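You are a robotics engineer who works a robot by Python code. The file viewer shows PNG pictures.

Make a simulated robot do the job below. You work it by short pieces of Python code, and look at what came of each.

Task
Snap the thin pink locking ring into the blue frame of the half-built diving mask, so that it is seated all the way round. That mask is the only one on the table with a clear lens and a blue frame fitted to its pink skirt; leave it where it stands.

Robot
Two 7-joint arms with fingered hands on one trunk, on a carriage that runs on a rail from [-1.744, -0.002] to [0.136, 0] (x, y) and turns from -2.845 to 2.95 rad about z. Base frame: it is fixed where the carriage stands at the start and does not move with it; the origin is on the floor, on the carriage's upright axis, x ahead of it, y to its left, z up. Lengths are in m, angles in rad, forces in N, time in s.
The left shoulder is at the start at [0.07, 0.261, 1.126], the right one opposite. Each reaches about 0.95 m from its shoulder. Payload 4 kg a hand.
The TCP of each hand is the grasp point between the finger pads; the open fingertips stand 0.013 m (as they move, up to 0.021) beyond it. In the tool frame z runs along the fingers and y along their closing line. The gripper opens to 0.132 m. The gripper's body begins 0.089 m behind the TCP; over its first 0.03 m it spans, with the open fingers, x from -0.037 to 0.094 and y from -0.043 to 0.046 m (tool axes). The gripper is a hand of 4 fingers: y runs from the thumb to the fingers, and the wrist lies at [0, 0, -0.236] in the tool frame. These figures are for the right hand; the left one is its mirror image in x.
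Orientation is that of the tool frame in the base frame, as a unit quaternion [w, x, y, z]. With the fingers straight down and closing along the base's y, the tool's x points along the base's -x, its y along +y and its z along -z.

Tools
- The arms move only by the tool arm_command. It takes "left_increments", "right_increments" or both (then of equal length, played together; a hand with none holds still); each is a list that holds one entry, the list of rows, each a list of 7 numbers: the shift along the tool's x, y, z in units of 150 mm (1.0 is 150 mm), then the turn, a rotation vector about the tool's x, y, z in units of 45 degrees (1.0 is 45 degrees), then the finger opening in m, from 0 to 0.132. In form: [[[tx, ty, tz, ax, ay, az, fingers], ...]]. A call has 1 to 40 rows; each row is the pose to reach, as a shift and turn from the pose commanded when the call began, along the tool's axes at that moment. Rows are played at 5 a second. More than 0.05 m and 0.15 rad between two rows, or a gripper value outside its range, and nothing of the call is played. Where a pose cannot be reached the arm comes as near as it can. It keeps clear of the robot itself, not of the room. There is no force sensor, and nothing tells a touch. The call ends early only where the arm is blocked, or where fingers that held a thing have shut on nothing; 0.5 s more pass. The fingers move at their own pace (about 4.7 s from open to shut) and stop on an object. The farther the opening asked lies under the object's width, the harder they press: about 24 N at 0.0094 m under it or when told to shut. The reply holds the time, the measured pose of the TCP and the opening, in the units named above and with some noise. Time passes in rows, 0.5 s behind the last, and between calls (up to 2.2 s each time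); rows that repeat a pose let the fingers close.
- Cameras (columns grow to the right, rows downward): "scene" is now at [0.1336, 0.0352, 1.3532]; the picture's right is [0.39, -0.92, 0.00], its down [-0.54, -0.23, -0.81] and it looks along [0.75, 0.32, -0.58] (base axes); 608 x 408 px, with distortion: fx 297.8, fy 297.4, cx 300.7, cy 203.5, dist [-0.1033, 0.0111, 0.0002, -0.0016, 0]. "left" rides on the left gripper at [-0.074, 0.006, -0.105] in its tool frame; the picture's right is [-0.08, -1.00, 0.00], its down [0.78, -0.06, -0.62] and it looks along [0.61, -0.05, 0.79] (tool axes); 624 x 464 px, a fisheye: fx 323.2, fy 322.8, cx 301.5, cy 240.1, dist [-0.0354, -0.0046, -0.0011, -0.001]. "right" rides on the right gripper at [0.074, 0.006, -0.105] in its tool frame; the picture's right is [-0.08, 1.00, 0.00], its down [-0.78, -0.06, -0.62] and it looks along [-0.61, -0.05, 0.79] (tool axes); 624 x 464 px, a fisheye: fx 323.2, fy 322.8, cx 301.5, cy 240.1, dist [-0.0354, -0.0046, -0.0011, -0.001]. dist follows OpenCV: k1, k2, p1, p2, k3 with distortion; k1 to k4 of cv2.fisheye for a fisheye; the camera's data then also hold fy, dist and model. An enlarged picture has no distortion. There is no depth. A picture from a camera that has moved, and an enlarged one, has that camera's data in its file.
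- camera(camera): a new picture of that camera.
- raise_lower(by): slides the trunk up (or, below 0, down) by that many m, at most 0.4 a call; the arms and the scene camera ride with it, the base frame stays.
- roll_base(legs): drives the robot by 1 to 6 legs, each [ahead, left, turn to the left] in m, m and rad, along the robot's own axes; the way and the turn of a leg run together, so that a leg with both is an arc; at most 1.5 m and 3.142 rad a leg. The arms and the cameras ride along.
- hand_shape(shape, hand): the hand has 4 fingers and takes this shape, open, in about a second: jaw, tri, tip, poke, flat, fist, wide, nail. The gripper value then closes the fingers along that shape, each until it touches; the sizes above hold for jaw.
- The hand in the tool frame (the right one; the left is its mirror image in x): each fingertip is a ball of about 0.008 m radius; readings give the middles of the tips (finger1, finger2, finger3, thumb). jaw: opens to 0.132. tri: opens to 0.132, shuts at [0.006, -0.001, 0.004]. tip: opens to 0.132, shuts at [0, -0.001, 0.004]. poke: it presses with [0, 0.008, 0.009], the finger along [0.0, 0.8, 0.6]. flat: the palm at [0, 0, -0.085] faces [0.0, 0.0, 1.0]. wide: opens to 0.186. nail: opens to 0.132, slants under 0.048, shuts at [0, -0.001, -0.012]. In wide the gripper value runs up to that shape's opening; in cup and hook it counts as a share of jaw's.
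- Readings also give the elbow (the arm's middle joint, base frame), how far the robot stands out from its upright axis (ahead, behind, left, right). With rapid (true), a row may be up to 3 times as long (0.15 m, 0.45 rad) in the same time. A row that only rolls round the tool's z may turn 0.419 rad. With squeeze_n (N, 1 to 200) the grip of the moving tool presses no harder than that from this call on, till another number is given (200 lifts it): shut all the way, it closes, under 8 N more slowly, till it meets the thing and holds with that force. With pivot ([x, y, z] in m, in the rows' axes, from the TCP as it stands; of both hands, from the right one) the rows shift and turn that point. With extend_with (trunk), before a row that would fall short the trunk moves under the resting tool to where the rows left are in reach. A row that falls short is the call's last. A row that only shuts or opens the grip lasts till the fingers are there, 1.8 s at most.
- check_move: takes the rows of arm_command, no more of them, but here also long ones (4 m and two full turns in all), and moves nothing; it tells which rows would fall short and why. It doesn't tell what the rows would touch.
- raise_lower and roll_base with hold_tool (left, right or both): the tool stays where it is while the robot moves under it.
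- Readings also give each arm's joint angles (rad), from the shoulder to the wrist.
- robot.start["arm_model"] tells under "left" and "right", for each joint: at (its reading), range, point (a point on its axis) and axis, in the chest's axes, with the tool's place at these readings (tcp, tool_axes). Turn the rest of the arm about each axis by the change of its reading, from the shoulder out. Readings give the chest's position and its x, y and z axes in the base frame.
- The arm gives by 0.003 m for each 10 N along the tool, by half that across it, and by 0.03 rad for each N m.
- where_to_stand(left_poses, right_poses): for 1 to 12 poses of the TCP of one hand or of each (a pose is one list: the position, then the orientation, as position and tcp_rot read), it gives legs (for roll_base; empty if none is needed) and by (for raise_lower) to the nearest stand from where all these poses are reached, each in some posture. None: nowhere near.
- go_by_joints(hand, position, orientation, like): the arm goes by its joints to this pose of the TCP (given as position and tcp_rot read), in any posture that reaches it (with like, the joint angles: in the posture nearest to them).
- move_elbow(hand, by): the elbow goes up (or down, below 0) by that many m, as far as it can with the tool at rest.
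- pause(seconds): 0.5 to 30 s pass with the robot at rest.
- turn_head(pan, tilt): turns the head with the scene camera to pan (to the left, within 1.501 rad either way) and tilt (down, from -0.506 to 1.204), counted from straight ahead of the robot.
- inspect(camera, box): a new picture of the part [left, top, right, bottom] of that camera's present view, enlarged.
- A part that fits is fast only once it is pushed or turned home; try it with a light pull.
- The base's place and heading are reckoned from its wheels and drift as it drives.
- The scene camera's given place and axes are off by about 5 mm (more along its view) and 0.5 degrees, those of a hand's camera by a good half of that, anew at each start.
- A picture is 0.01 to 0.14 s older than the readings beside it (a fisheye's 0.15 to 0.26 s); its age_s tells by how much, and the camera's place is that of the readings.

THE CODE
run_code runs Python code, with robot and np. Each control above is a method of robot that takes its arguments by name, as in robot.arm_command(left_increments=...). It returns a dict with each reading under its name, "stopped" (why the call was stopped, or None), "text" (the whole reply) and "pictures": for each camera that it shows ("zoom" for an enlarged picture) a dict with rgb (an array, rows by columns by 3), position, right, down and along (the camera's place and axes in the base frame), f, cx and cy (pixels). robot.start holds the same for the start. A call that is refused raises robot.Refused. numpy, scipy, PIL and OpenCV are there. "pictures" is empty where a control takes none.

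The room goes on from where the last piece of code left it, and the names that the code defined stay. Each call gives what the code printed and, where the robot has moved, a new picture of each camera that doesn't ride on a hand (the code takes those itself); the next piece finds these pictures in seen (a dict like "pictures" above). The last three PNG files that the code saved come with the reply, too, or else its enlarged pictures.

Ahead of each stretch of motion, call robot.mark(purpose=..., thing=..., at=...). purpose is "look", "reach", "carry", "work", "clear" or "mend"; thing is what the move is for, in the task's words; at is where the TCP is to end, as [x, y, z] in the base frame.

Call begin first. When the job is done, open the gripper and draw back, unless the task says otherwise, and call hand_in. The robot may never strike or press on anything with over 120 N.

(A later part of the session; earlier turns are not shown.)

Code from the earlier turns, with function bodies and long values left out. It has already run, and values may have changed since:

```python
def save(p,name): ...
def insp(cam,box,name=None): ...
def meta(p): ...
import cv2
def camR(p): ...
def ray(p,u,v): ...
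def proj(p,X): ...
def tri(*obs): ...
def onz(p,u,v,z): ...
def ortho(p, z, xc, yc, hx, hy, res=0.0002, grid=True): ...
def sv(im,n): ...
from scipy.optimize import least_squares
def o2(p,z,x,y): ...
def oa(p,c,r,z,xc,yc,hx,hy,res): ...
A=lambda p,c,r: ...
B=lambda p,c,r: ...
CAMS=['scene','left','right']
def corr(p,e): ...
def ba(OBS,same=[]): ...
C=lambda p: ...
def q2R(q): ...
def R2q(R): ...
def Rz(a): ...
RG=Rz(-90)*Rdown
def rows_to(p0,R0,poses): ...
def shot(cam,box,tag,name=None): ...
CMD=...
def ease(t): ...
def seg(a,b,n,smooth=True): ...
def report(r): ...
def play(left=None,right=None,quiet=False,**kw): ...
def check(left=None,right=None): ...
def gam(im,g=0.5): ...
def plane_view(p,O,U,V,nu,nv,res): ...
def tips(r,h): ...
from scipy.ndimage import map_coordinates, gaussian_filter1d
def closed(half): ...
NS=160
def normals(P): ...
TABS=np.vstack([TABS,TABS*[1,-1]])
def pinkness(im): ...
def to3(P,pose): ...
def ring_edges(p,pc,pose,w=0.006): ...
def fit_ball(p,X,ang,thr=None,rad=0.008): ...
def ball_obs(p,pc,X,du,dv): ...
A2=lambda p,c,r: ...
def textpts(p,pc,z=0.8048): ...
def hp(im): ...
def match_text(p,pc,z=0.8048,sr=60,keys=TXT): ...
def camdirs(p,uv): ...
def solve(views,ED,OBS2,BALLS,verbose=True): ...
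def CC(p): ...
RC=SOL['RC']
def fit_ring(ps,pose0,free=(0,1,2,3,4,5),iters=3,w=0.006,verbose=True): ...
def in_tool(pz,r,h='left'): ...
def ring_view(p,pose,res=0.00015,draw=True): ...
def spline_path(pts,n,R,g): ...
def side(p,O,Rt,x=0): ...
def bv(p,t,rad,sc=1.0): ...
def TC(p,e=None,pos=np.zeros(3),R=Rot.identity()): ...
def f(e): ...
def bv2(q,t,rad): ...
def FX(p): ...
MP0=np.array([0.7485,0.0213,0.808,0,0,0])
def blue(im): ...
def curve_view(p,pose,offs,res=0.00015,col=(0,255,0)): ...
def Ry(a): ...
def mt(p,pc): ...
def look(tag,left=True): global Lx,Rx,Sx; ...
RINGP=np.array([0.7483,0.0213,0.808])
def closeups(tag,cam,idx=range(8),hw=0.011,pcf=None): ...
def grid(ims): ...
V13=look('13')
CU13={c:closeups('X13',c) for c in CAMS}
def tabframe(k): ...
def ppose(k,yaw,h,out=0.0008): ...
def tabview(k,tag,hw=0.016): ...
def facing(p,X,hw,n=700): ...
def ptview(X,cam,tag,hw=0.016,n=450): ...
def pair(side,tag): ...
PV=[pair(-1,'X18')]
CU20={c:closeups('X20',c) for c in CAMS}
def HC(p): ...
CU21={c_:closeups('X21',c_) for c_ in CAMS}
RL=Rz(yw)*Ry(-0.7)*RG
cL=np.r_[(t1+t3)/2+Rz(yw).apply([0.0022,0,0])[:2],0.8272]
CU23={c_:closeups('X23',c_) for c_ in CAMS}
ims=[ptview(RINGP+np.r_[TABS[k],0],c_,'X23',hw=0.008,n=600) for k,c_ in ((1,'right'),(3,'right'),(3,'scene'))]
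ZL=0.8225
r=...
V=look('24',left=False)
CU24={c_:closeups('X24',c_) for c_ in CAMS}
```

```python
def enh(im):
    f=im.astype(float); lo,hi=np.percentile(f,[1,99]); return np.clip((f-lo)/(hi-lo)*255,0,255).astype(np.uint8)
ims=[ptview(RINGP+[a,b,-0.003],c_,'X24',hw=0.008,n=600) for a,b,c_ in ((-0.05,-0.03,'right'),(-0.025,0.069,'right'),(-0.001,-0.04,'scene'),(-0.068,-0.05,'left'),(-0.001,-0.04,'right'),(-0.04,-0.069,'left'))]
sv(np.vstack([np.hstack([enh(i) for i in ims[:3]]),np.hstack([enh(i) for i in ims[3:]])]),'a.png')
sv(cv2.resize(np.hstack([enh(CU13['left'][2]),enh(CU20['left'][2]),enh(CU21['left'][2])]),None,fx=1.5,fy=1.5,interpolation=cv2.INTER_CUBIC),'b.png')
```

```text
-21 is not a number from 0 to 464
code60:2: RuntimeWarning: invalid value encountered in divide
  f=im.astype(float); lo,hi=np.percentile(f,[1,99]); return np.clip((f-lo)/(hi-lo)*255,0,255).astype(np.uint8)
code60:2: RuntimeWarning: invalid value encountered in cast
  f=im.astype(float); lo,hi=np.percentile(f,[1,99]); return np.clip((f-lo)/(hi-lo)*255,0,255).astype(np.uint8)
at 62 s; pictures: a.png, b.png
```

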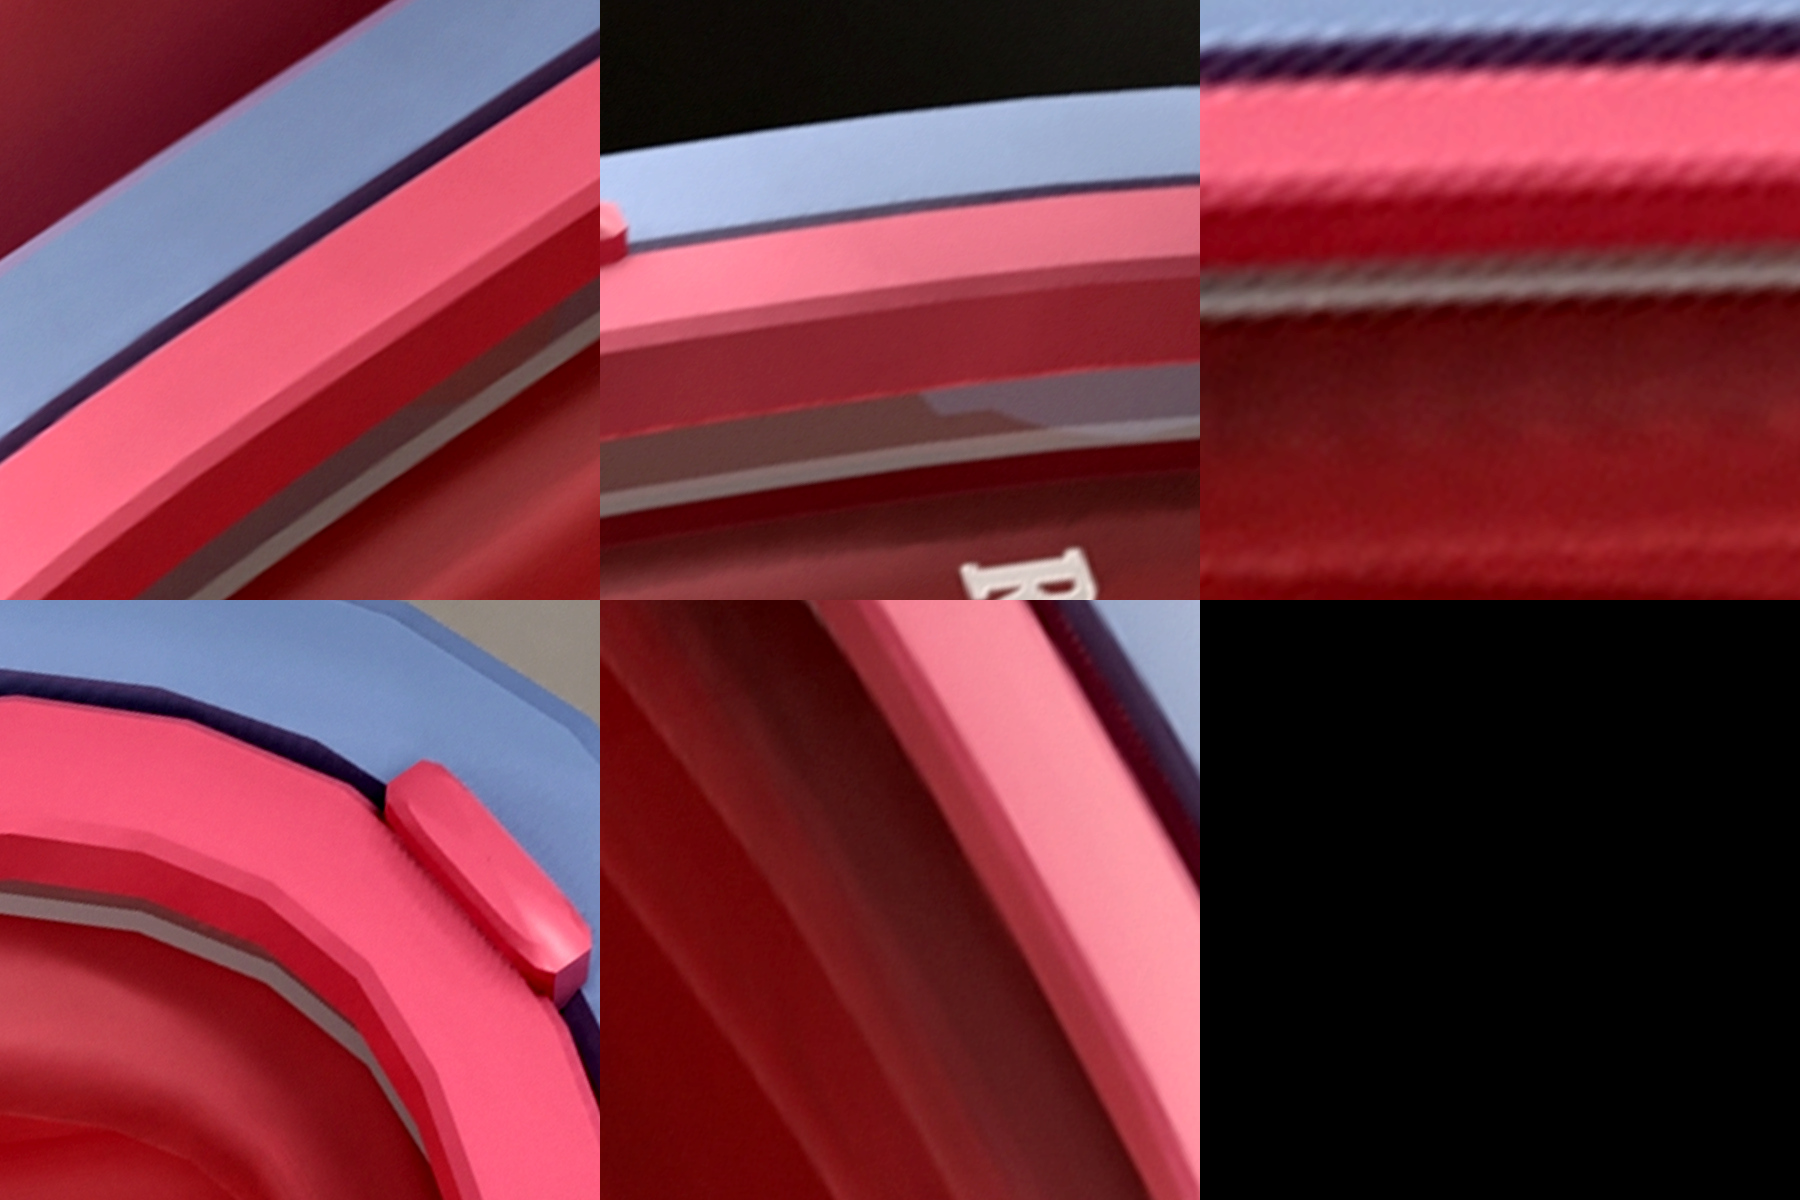

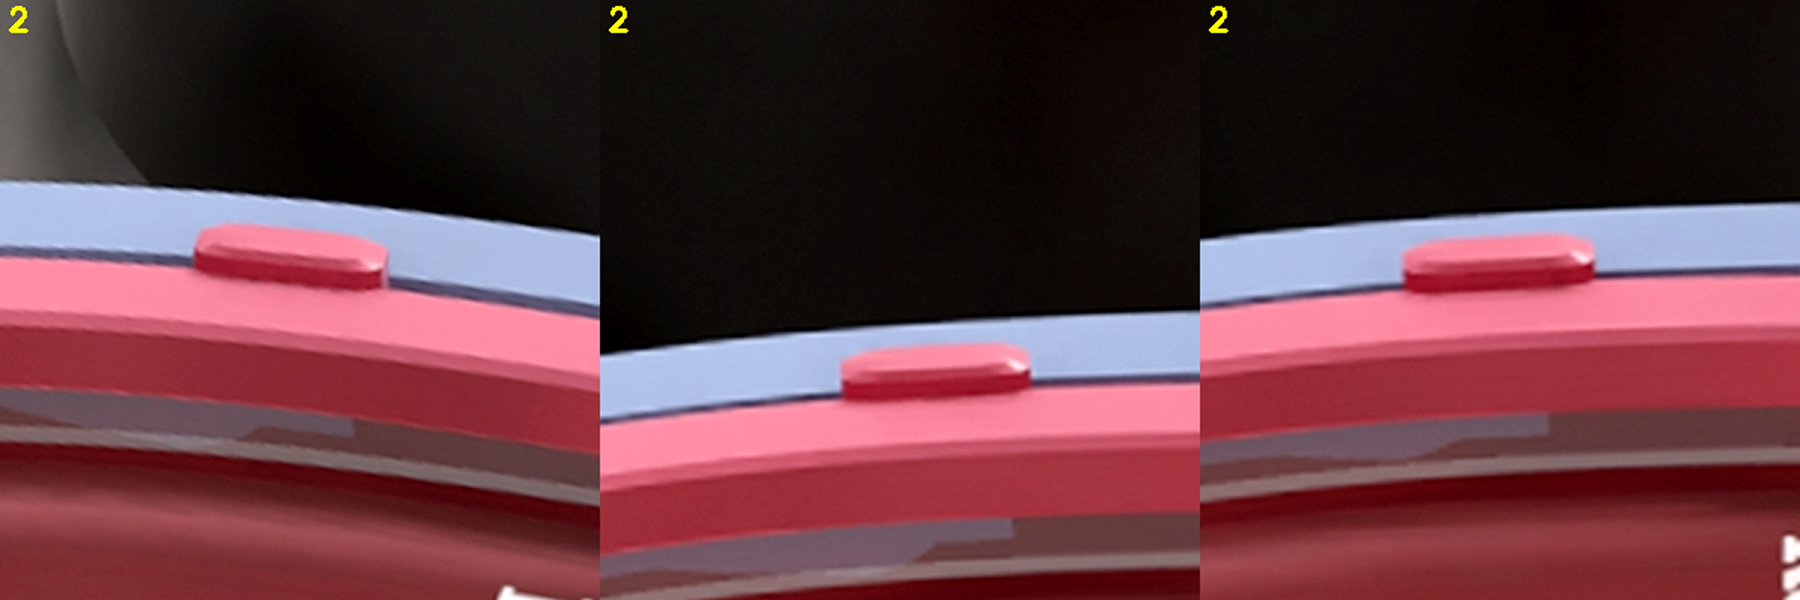

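```python
def gap_profile(p,z=0.808):
    # per station: frame's inner top edge and the ring's outer top edge, as offsets from the nominal centreline
    N=normals(RC); ss=np.linspace(-0.003,0.013,321); out=[]
    for i in range(NS):
        if np.min(np.linalg.norm(TABS-RC[i],axis=1))<0.0065: continue
        P=to3(RC[i]+ss[:,None]*N[i],MP0); uv=proj(p,P); H,W=p['rgb'].shape[:2]
        if uv.min()<1 or uv[:,0].max()>W-2 or uv[:,1].max()>H-2: continue
        t=np.array([-N[i,1],N[i,0],0]); col=0
        for dt in np.linspace(-0.001,0.001,7):
            uv=proj(p,P+dt*t); col=col+np.stack([map_coordinates(p['rgb'][...,c_].astype(float),[uv[:,1],uv[:,0]],order=1) for c_ in range(3)],1)/7
        bl=(col[:,2]-col[:,0])/(col[:,2]+col[:,0]+10)
        k0=190
        if bl[k0]<0.05: continue
        ref_g=np.median(col[k0-15:k0+15,1]); k=k0
        while k>60 and col[k,1]>0.72*ref_g: k-=1
        if k<=60: continue
        j=k-45+np.argmin(col[k-45:k,0]); top=np.median(col[max(0,j-65):j-35,0]); th=(top+col[j,0])/2
        if top-col[j,0]<20 or bl[max(0,j-50)]>-0.1: continue
        while j>0 and col[j,0]<th: j-=1
        sl=((P[120]-p['position'])[:2]@N[i])/(p['position'][2]-z)
        out.append((i,ss[k]*1000,ss[j]*1000,sl))
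    return np.array(out)
def relpose(p,name=''):
    e=gap_profile(p); i=e[:,0].astype(int); N=normals(RC)[i]; Q=(RC[i]-[-0.03,0])*1000
    A_=np.c_[np.ones(len(i)),-N[:,0],-N[:,1],-(Q[:,0]*N[:,1]-Q[:,1]*N[:,0]),e[:,3]**2]
    s=least_squares(lambda x:A_@x-(e[:,1]-e[:,2]),np.zeros(5),loss='soft_l1',f_scale=0.1)
    print(name,'n',len(e),'gap %.2f dx %.2f dy %.2f yaw %.4f'%tuple(s.x[:4]),'mad %.2f'%np.median(abs(s.fun))); return e
for nm,VV in (('13',V13),('24',V)):
    eS=relpose(FX(VV[1]),'S'+nm); eR=relpose(FX(VV[2]),'R'+nm)
print([(int(a),round(float(b-c_),1)) for a,b,c_,d in eS])
```

```text
S13 n 102 gap 1.67 dx -0.33 dy 0.03 yaw -0.0027 mad 0.05
R13 n 55 gap 1.53 dx -0.60 dy 0.55 yaw -0.0018 mad 0.05
S24 n 113 gap 1.58 dx 0.61 dy -0.03 yaw -0.0080 mad 0.07
R24 n 44 gap 1.63 dx 0.49 dy -0.06 yaw -0.0127 mad 0.07
[(0, 1.1), (1, 1.1), (2, 1.0), (3, 1.1), (4, 1.0), (10, 1.0), (11, 1.0), (12, 0.9), (24, 1.1), (25, 1.2), (26, 1.3), (27, 1.4), (28, 1.4), (29, 1.5), (30, 1.6), (31, 1.7), (32, 1.7), (33, 1.7), (34, 1.5), (35, 1.3), (40, 0.9), (41, 1.6), (42, 1.7), (43, 1.8), (44, 2.0), (45, 2.1), (46, 2.0), (47, 2.0), (48, 2.3), (49, 2.3), (50, 2.3), (51, 2.6), (52, 2.7), (62, 2.2), (64, 2.2), (65, 2.4), (66, 2.2), (67, 2.3), (68, 2.1), (69, 2.1), (70, 2.0), (71, 2.0), (72, 2.0), (73, 2.2), (74, 2.1), (75, 2.3), (76, 2.1), (77, 2.1), (78, 2.4), (79, 2.5), (80, 2.5), (81, 2.4), (82, 2.4), (83, 2.2), (84, 2.0), (85, 1.9), (86, 1.9), (87, 2.0), (88, 2.0), (89, 1.9), (90, 1.8), (91, 1.8), (92, 1.8), (93, 1.8), (94, 1.7), (95, 1.7), (96, 1.7), (97, 1.6), (98, 1.6), (99, 1.7), (100, 1.7), (101, 1.6), (102, 1.6), (103, 1.5), (108, 1.9), (109, 1.9), (110, 1.8), (111, 1.9), (112, 1.9), (113, 1.8), (114, 1.7), (115, 1.7), (116, 1.8), (117, 1.8), (118, 1.9), (119, 1.0), (120, 1.2), (125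, 1.5), (126, 1.5), (127, 1.5), (128, 1.5), (129, 1.7), (130, 1.6), (131, 1.4), (132, 1.4), (133, 1.3), (134, 1.3), (135, 1.4), (136, 1.4), (141, 1.5), (142, 1.4), (143, 1.4), (144, 1.4), (145, 1.3), (146, 1.4), (147, 1.3), (148, 1.3), (149, 1.3), (150, 1.3), (156, 1.1), (157, 1.1), (158, 1.1), (159, 1.1)]
at 62 s; pictures: none, as the robot has not moved
```

```python
RB=np.array([0.7502,0.0205])   # ring's brow centre now, in command coordinates
RJ=Rz(-1.5)*Ry(-0.7)*RG
cJ=np.array([0.7195,0.0205+0.0375,0.8262])
robot.mark(purpose='mend',thing='thin pink locking ring',at=list(cJ))
p0=CMD['left'][0]; up=np.array([cL[0],cL[1],0.8235])
path=[(p0+(up-p0)*s,RL,0.0474) for s in (0.3,0.65,1.0)]+seg((up,RL,0.0474),(cJ+[0,0.003,0.016],RJ,0.0474),4)
path[3]=(up+[0,0,0.005],RL,0.0474)
r=play(left=path)
V25=look('25',left=False); relpose(FX(V25[1]),'S25'); relpose(FX(V25[2]),'R25')
r=robot.hand_shape(shape='jaw',hand='left'); CMD['left'][2]=0.132
r=play(left=seg(CMD['left'],(cJ,RJ,0.046),15)); print(r['left_fingertips'])
V26=look('26')
def jawview(side,tag,bs=(0.0145,0.0375,0.0605)):
    pts=[(-0.064,side*0.0375)]+[(0.001,side*b) for b in bs]
    return np.vstack([np.hstack([ptview(RINGP+[a+0.0015,b,0.002],c_,tag,hw=0.013,n=420) for a,b in pts]) for c_ in ('right','left')])
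sv(jawview(1,'X26'),'t.png')
```

```text
left pos [0.7187 0.0609 0.8414] meas-cmd mm [-0.8 -0.1 -0.8] rot err [ 0.0044 -0.0006 -0.0021] open 0.047
right pos [ 0.7348 -0.2299  0.9071] meas-cmd mm [ 1.3 -0.6 -0.1] rot err [0.     0.     0.0009] open 0.1319
stopped None t 64.3 chest [0.1302, -0.0006, 1.1249]
S25 {'tC': (0.96, (-1.8, -0.3)), 'tD': (0.97, (-1.6, -0.3))}
R25 {'tA': (0.94, (-2.4, -1.6)), 'tB': (0.92, (-2.2, -1.5)), 'tC': (0.87, (-1.5, -1.3)), 'tD': (0.91, (-1.4, -1.3))}
S25 n 118 gap 1.61 dx 0.66 dy -0.01 yaw -0.0117 mad 0.07
R25 n 75 gap 1.53 dx 0.30 dy 0.66 yaw -0.0102 mad 0.07
left pos [0.7197 0.0568 0.828 ] meas-cmd mm [ 0.2 -1.2  1.8] rot err [ 0.0044 -0.0006 -0.0021] open 0.0449
right pos [ 0.7348 -0.2299  0.9069] meas-cmd mm [ 1.3 -0.6 -0.3] rot err [0.     0.     0.0009] open 0.1319
stopped None t 70.4 chest [0.1302, -0.0005, 1.1249]
[[-0.0228, 0.0301, 0.0053], [0.0002, 0.0307, 0.0055], [0.0223, 0.0306, 0.0057], [0.0002, -0.0307, 0.0041]]
S26 {'tC': (0.95, (-1.8, -0.4)), 'tD': (0.96, (-1.6, -0.4))}
R26 {'tA': (0.94, (-2.3, -1.4)), 'tB': (0.91, (-2.2, -1.3)), 'tC': (0.85, (-1.5, -1.1)), 'tD': (0.86, (-1.3, -1.1))}
L26 {'tA': (0.96, (-2.1, 0.8)), 'tB': (0.94, (-2.0, 0.8)), 'tC': (0.95, (-1.4, 1.0)), 'tD': (0.84, (-1.2, 1.0))}
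at 70 s; pictures: scene, b.png, a.png, t.png
```

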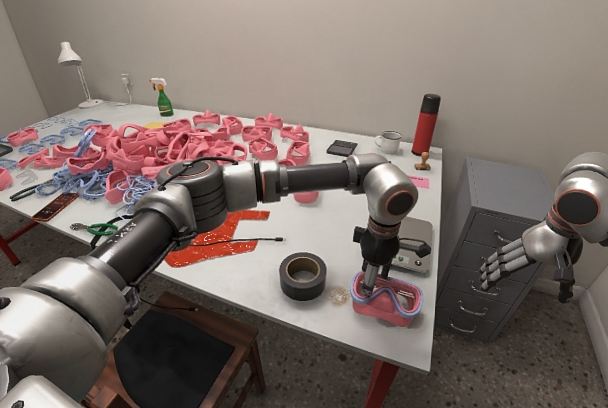

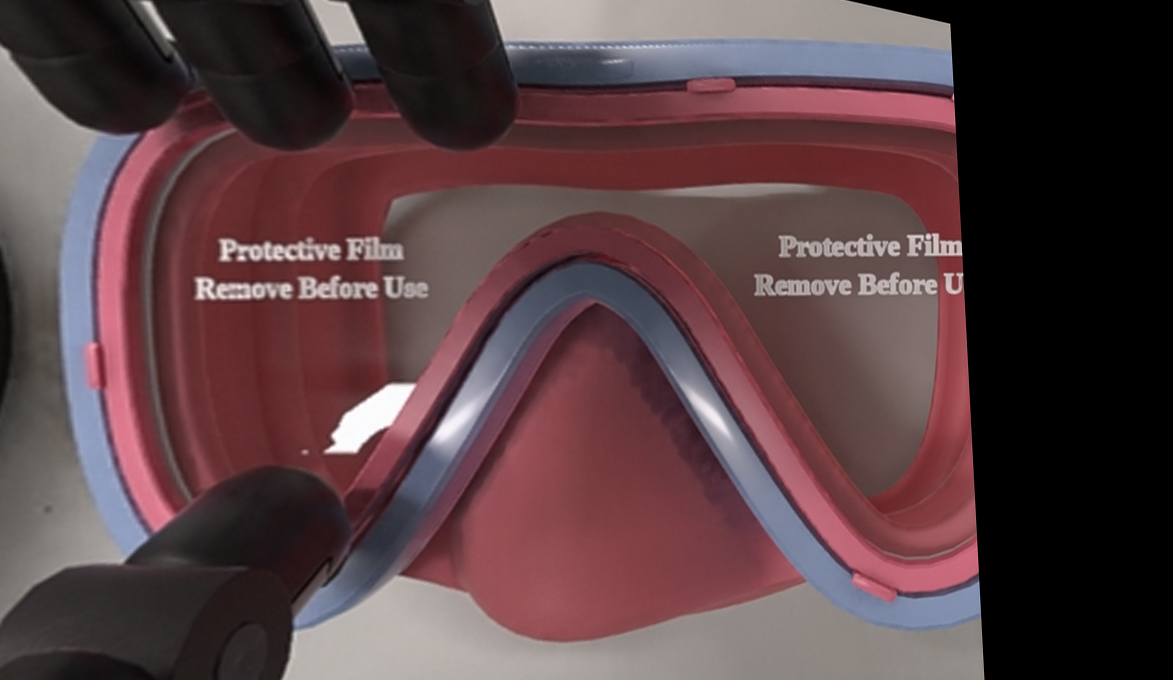

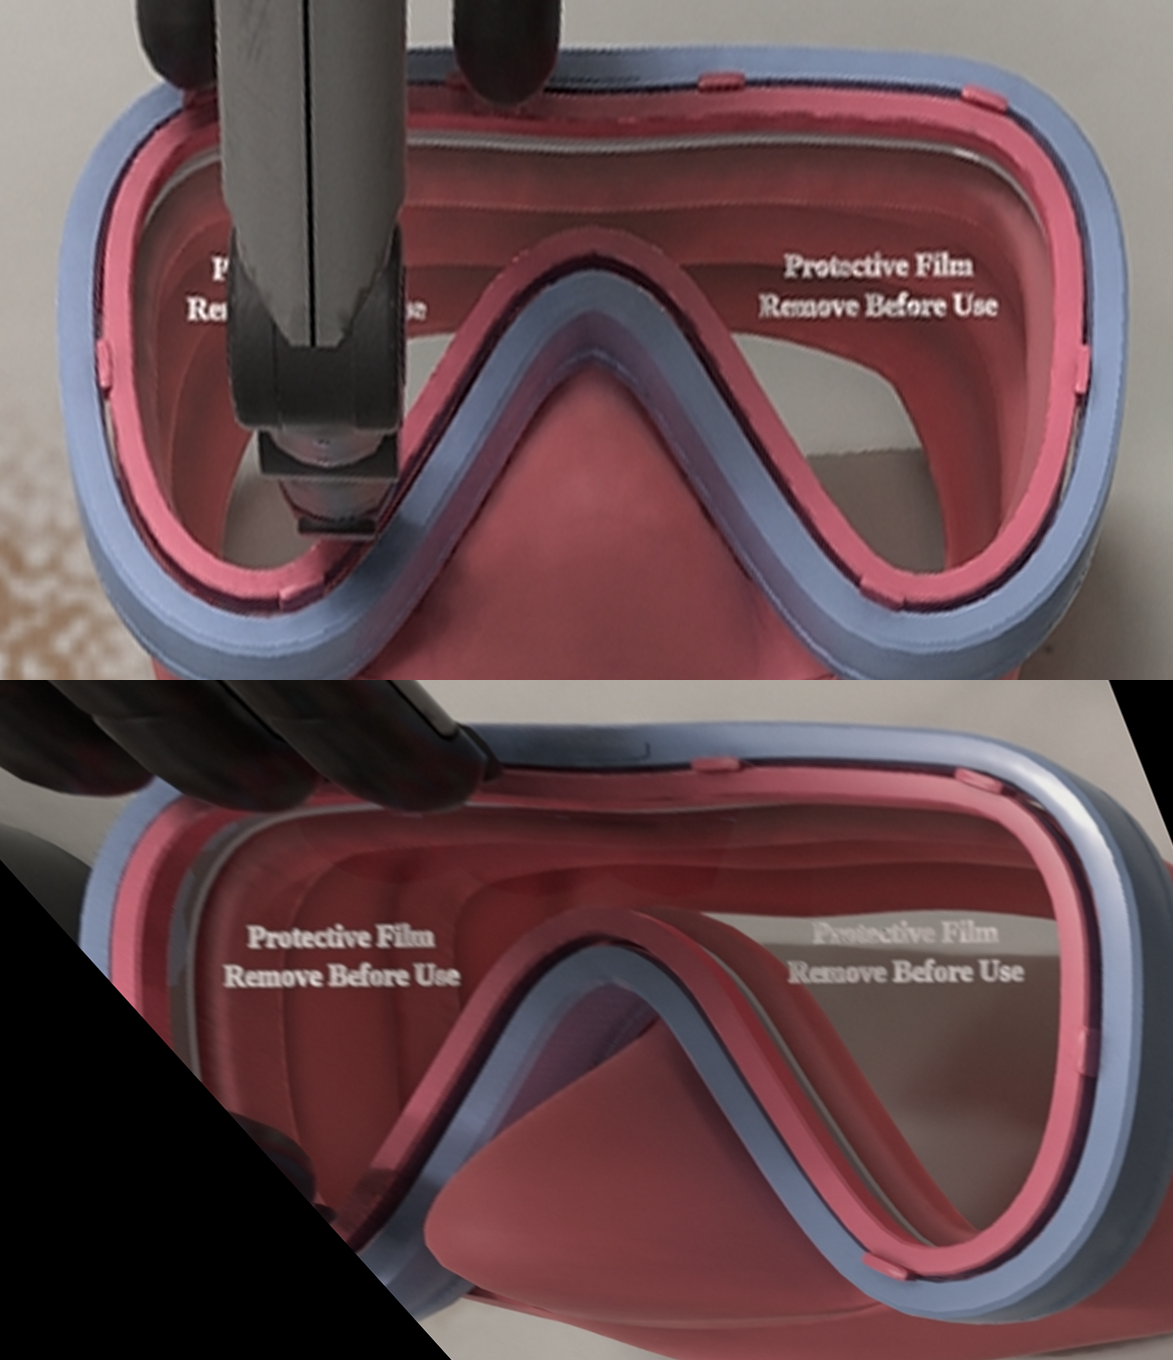

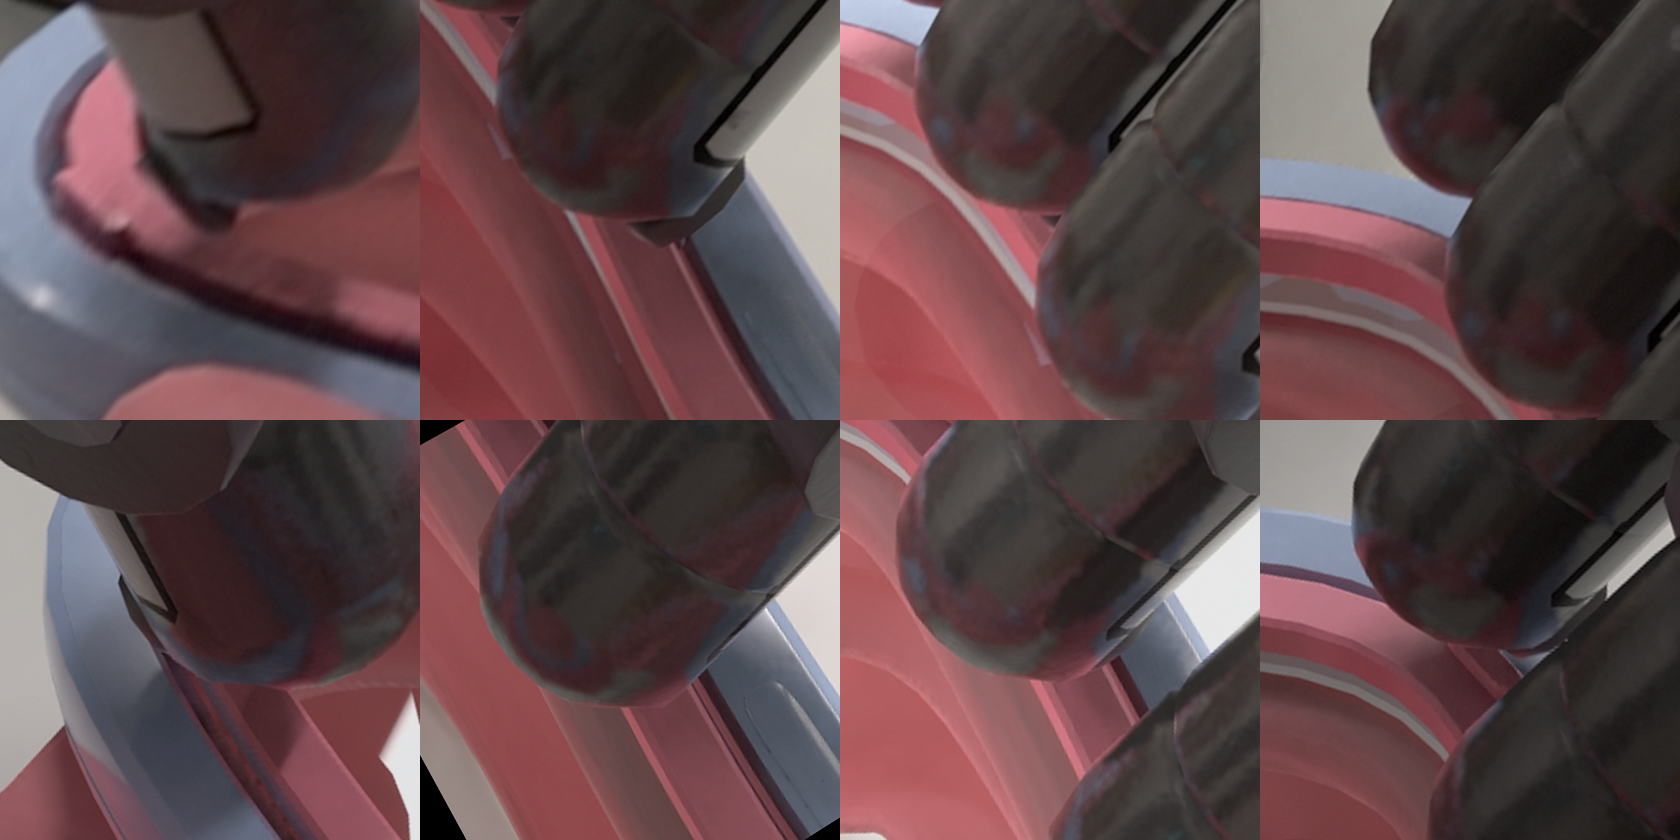

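```python
ZJ=0.8238
robot.mark(purpose='work',thing='thin pink locking ring',at=[cJ[0]+0.004,cJ[1]+0.001,ZJ-0.016])
r=play(left=[([cJ[0]+dx,cJ[1]+dy,z],RJ,0.046) for dx,dy,z in ((0.0007,0,ZJ+0.001),(0.0008,0,ZJ-0.001),(0.0015,0.0003,ZJ-0.004),(0.0024,0.0006,ZJ-0.008),(0.0033,0.0009,ZJ-0.012),(0.004,0.0012,ZJ-0.016))]); print(r['left_fingertips'])
V27=look('27',left=False); relpose(FX(V27[1]),'S27'); relpose(FX(V27[2]),'R27')
sv(jawview(1,'X27'),'t.png')
CU27={c_:closeups('X27',c_) for c_ in ('right',)}; sv(grid(CU27['right']),'c.png')
```

```text
left pos [0.7236 0.0578 0.82  ] meas-cmd mm [ 0.1 -1.4 12.2] rot err [0.0059 0.0065 0.0008] open 0.0474
right pos [ 0.7324 -0.2291  0.9087] meas-cmd mm [-1.1  0.2  1.5] rot err [-0.     -0.004   0.0009] open 0.1319
stopped None t 72.1 chest [0.1292, -0.0004, 1.1263]
[[-0.0228, 0.0301, 0.0053], [-0.0003, 0.0294, 0.0049], [0.0235, 0.0305, 0.0043], [0.0001, -0.0335, 0.0032]]
S27 {'tC': (0.94, (-1.9, 0.0)), 'tD': (0.96, (-1.7, 0.0))}
R27 {'tA': (0.93, (-1.3, -3.7)), 'tB': (0.91, (-1.1, -3.4)), 'tC': (0.83, (-0.4, -2.5)), 'tD': (0.84, (-0.2, -2.3))}
S27 n 108 gap 1.60 dx 0.62 dy -0.02 yaw -0.0096 mad 0.06
R27 n 36 gap 1.57 dx 0.67 dy -0.08 yaw -0.0120 mad 0.07
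at 72 s; pictures: scene, a.png, t.png, c.png
```

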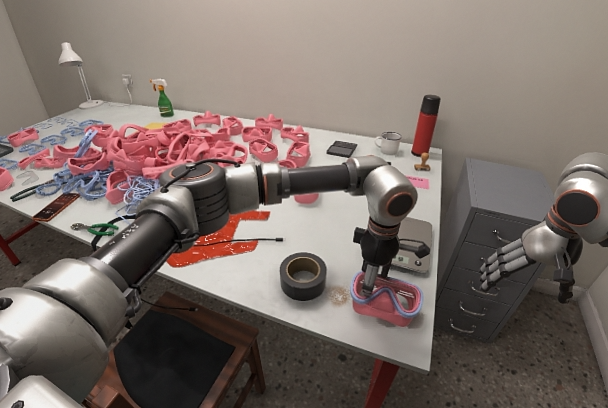

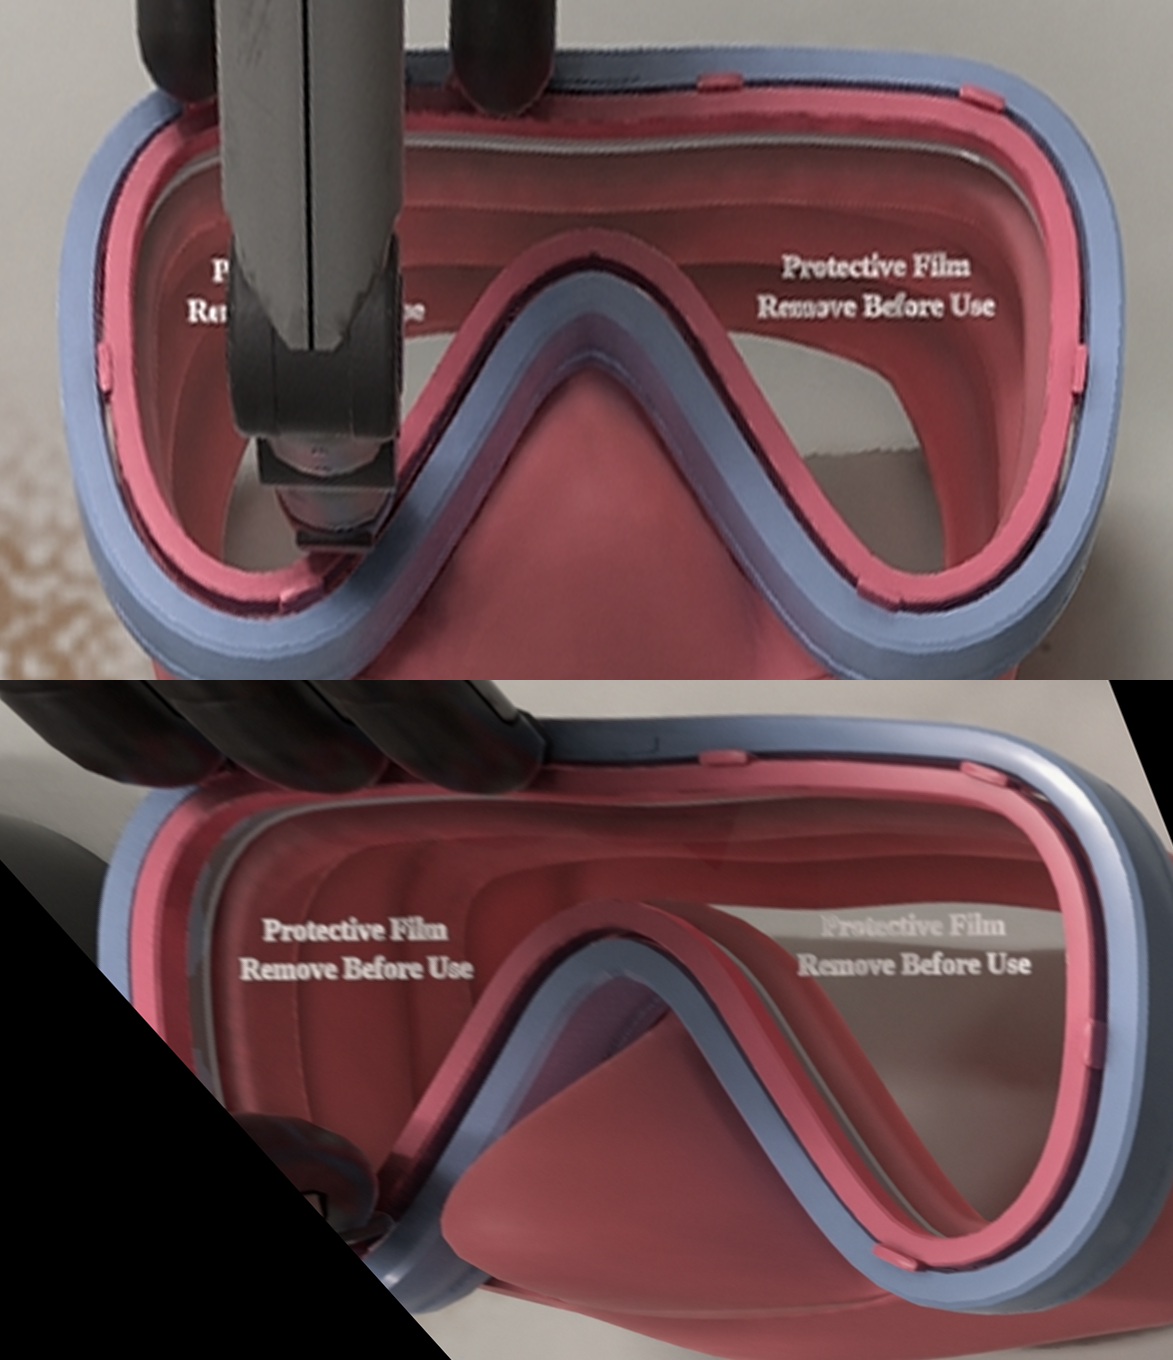

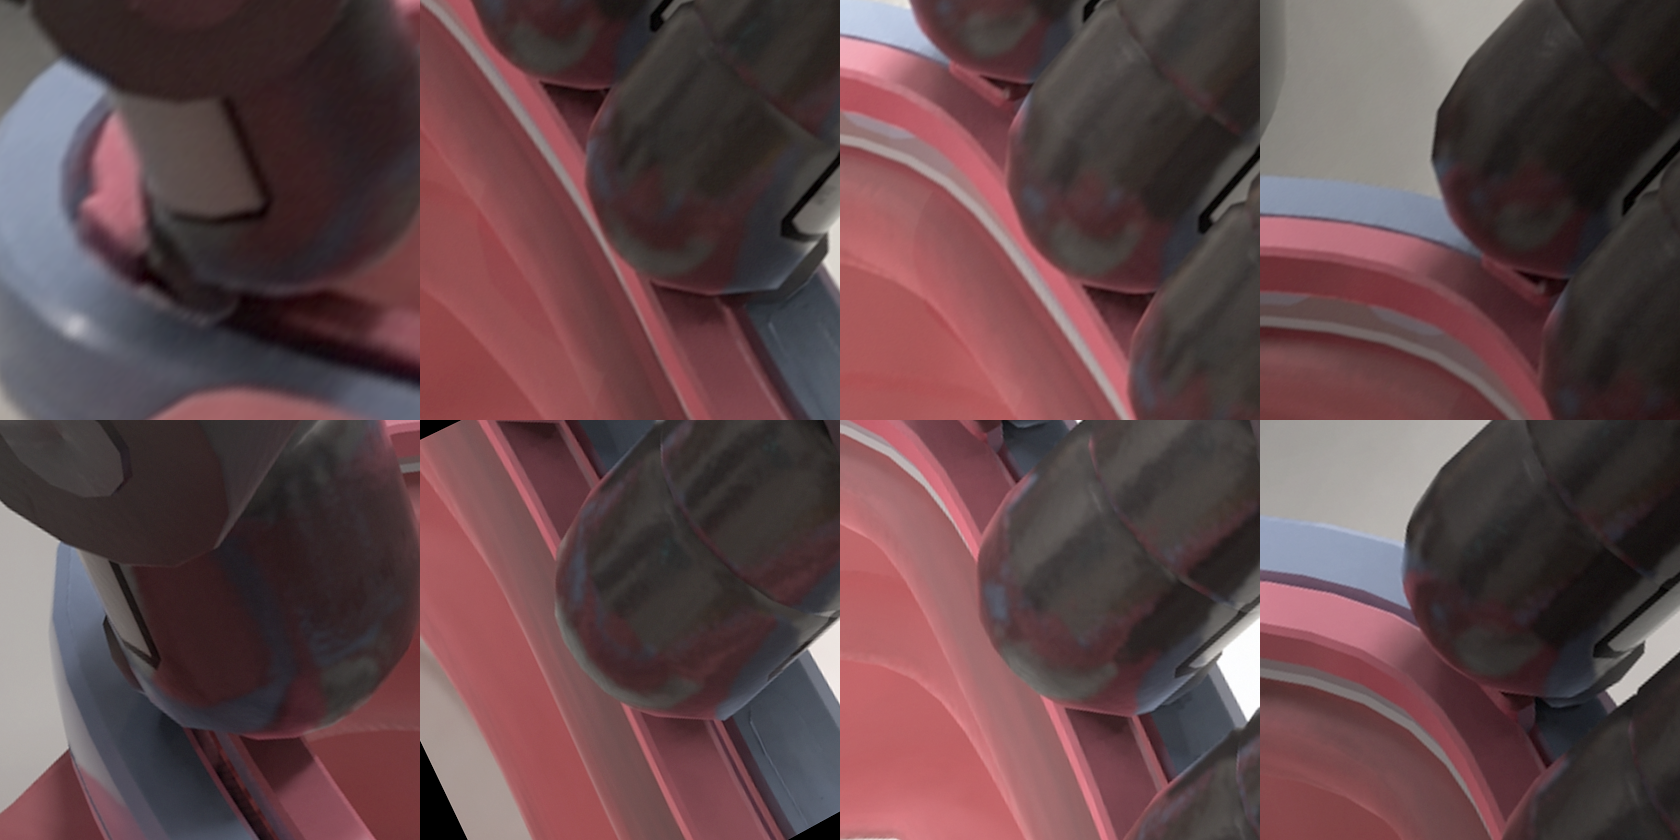

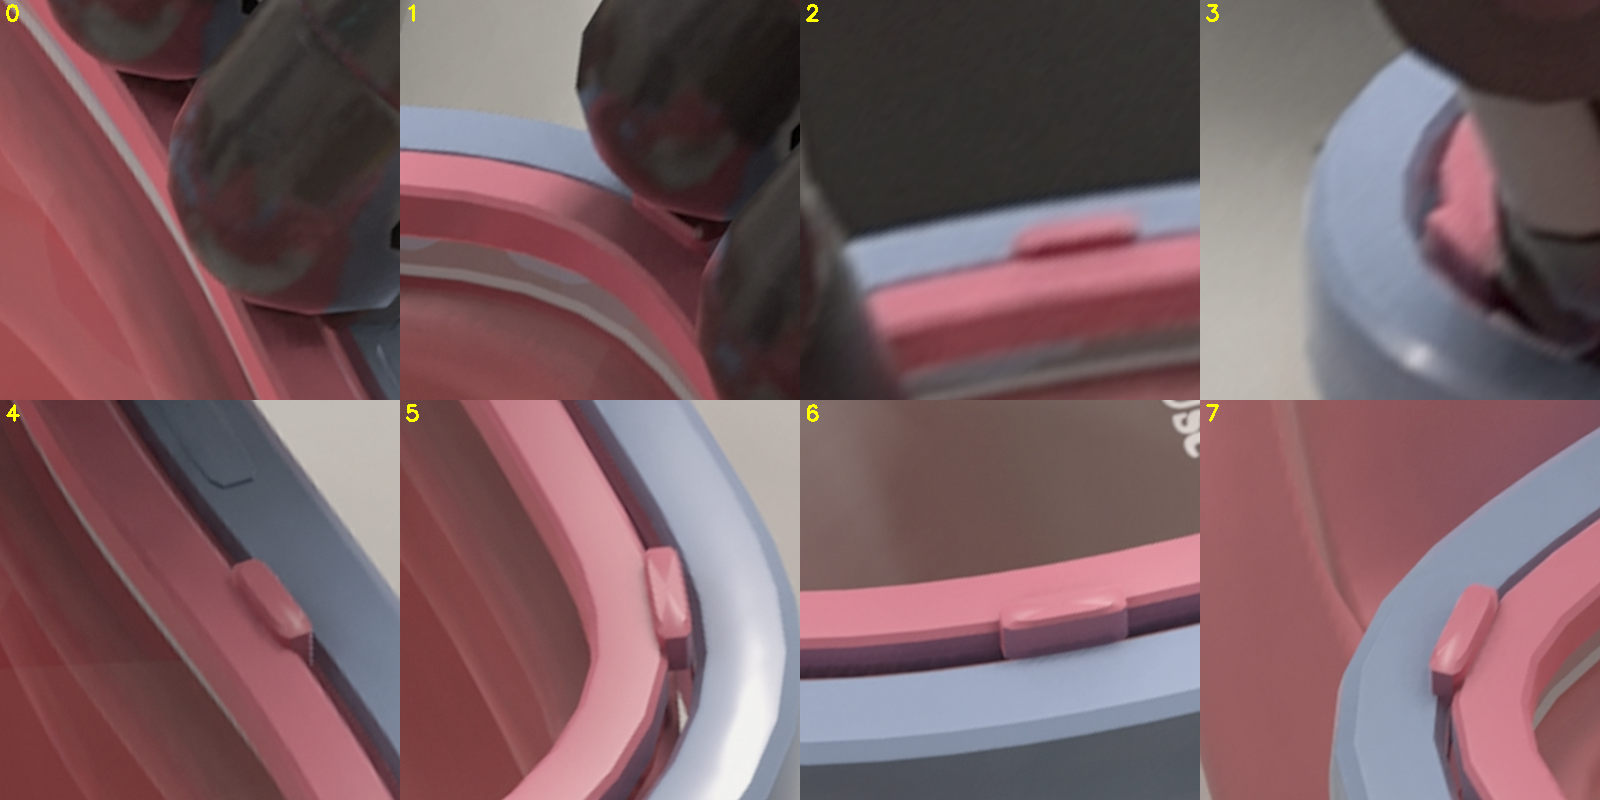

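```python
robot.mark(purpose='work',thing='thin pink locking ring',at=[cJ[0]-0.0003,cJ[1],0.8195])
r=play(left=[([cJ[0]+dx,cJ[1]+dy,z],RJ,0.046) for dx,dy,z in ((0.0037,0.0008,ZJ-0.012),(0.0033,0.0004,ZJ-0.008),(0.0028,0,0.8195),(0.0013,0,0.8195),(-0.0003,0,0.8195))]); print(r['left_fingertips'])
V28=look('28',left=False); relpose(FX(V28[1]),'S28'); relpose(FX(V28[2]),'R28')
sv(jawview(1,'X28'),'t.png')
```

```text
left pos [0.7209 0.0568 0.8206] meas-cmd mm [ 1.7 -1.2  1.1] rot err [ 0.0043 -0.0062 -0.0021] open 0.045
right pos [ 0.7347 -0.2296  0.9075] meas-cmd mm [ 1.2 -0.3  0.3] rot err [0.     0.     0.0009] open 0.1319
stopped None t 73.5 chest [0.1304, 0.0001, 1.1259]
[[-0.0226, 0.0325, 0.0048], [-0.0007, 0.031, 0.0051], [0.0233, 0.0303, 0.0049], [-0.0004, -0.0311, 0.0024]]
S28 {'tC': (0.95, (-2.8, -0.3)), 'tD': (0.96, (-2.7, -0.4))}
R28 {'tA': (0.92, (-3.3, -1.9)), 'tB': (0.91, (-3.1, -1.8)), 'tC': (0.8, (-2.3, -1.4)), 'tD': (0.86, (-2.1, -1.4))}
S28 n 108 gap 1.59 dx 0.60 dy -0.03 yaw -0.0094 mad 0.05
R28 n 55 gap 1.59 dx 0.37 dy 0.71 yaw -0.0158 mad 0.10
at 73 s; pictures: scene, R.png, a.png, t.png
```

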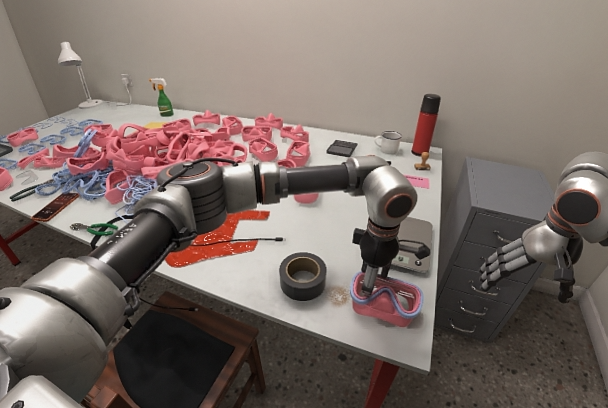

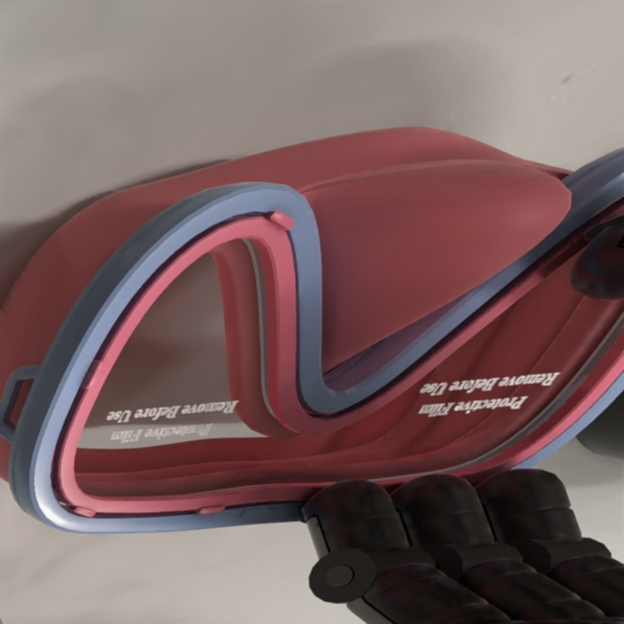

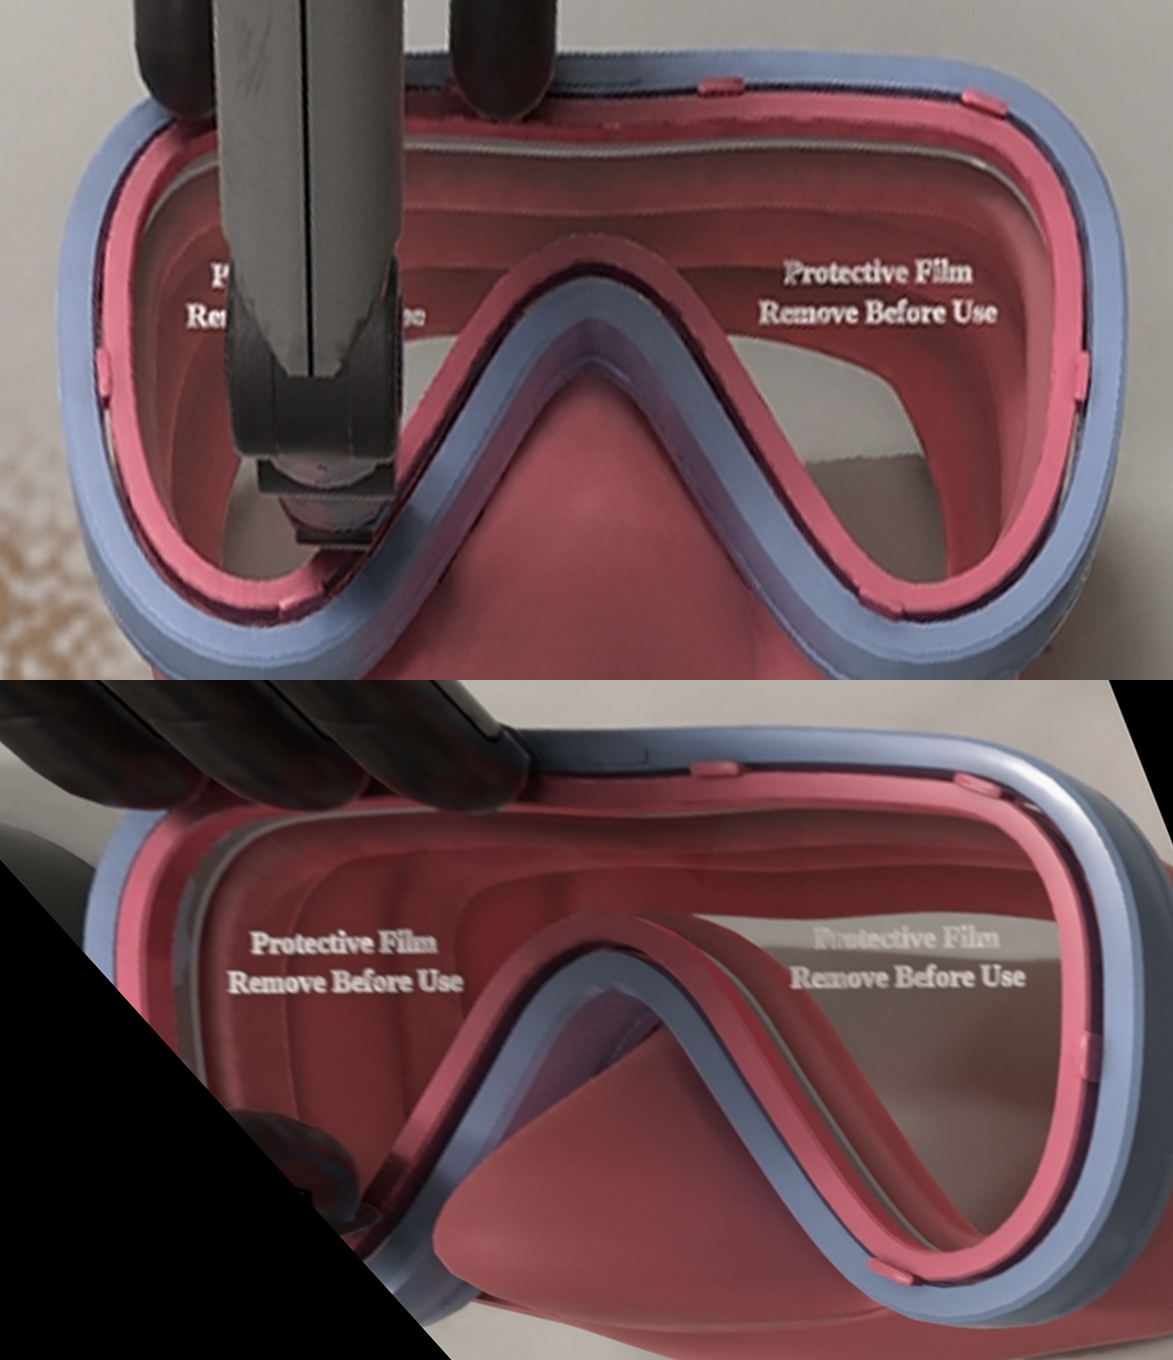

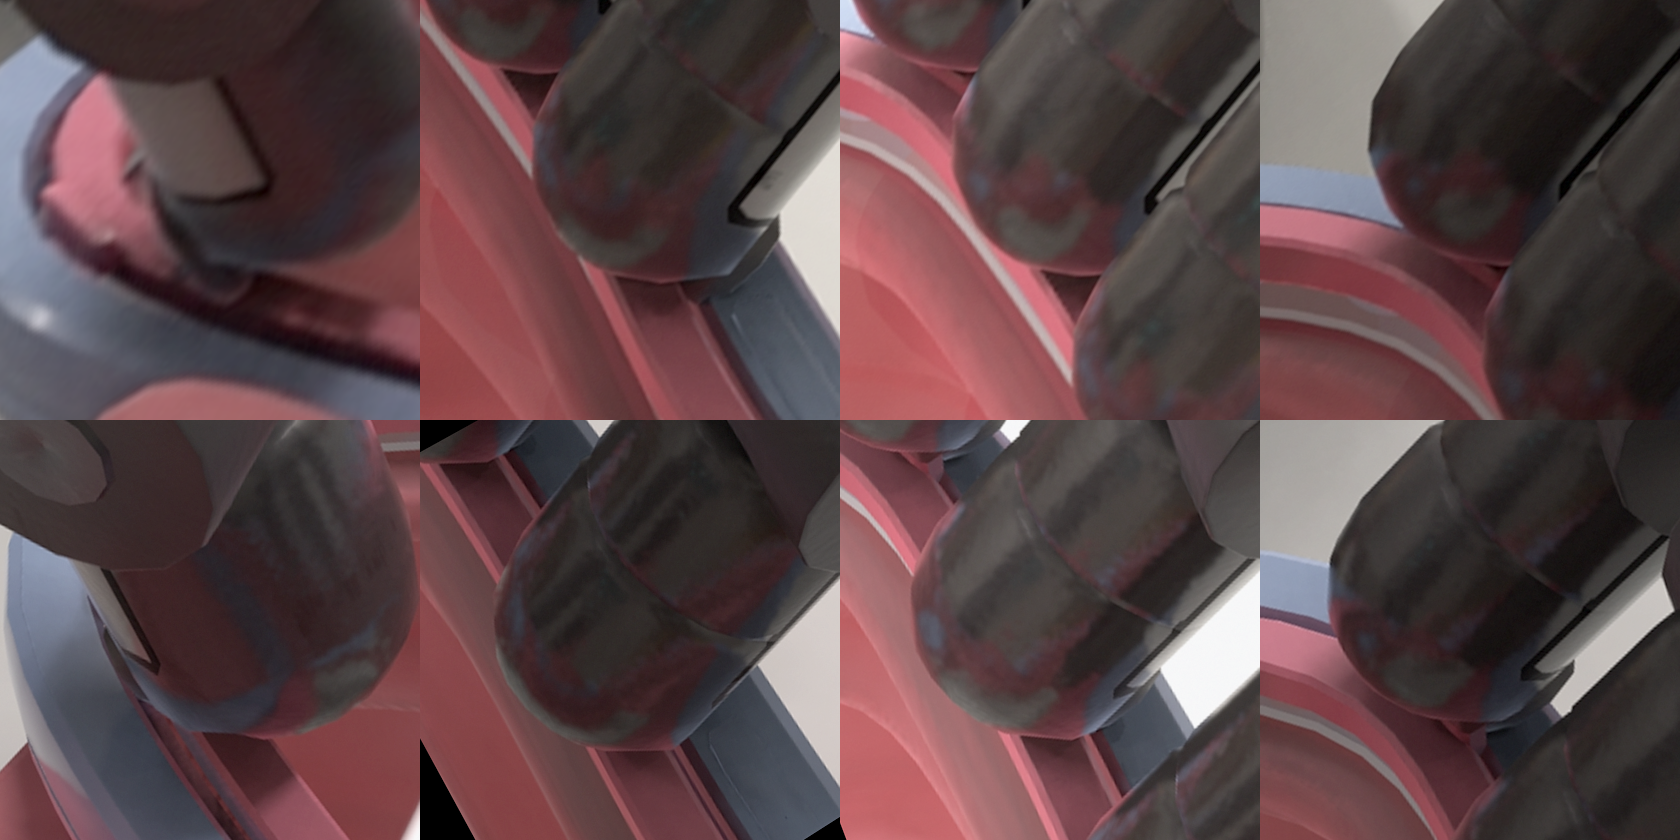

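```python
robot.mark(purpose='work',thing='thin pink locking ring',at=[cJ[0]-0.003,cJ[1],0.8198])
r=play(left=[([cJ[0]+dx,cJ[1],z],RJ,0.046) for dx,z in ((-0.0017,0.8197),(-0.003,0.8198))]); print(r['left_fingertips'])
V29=look('29',left=False); relpose(FX(V29[1]),'S29'); relpose(FX(V29[2]),'R29')
sv(jawview(1,'X29'),'t.png')
```

```text
left pos [0.717  0.0559 0.8216] meas-cmd mm [ 0.5 -2.1  1.8] rot err [ 0.0043 -0.0091 -0.0021] open 0.045
right pos [ 0.7346 -0.2297  0.9073] meas-cmd mm [ 1.1 -0.4  0.1] rot err [0.     0.     0.0009] open 0.1319
stopped None t 74.3 chest [0.1304, 0.0001, 1.126]
[[-0.023, 0.0312, 0.005], [-0.0007, 0.031, 0.0051], [0.0233, 0.0303, 0.0049], [-0.0004, -0.0311, 0.0024]]
S29 {}
R29 {'tA': (0.91, (-4.8, -1.9)), 'tB': (0.88, (-5.4, -1.8))}
S29 n 46 gap 1.45 dx 0.52 dy -0.04 yaw -0.0143 mad 0.09
R29 n 31 gap 1.74 dx 0.19 dy 0.76 yaw -0.0115 mad 0.03
at 74 s; pictures: scene, R.png, a.png, t.png
```

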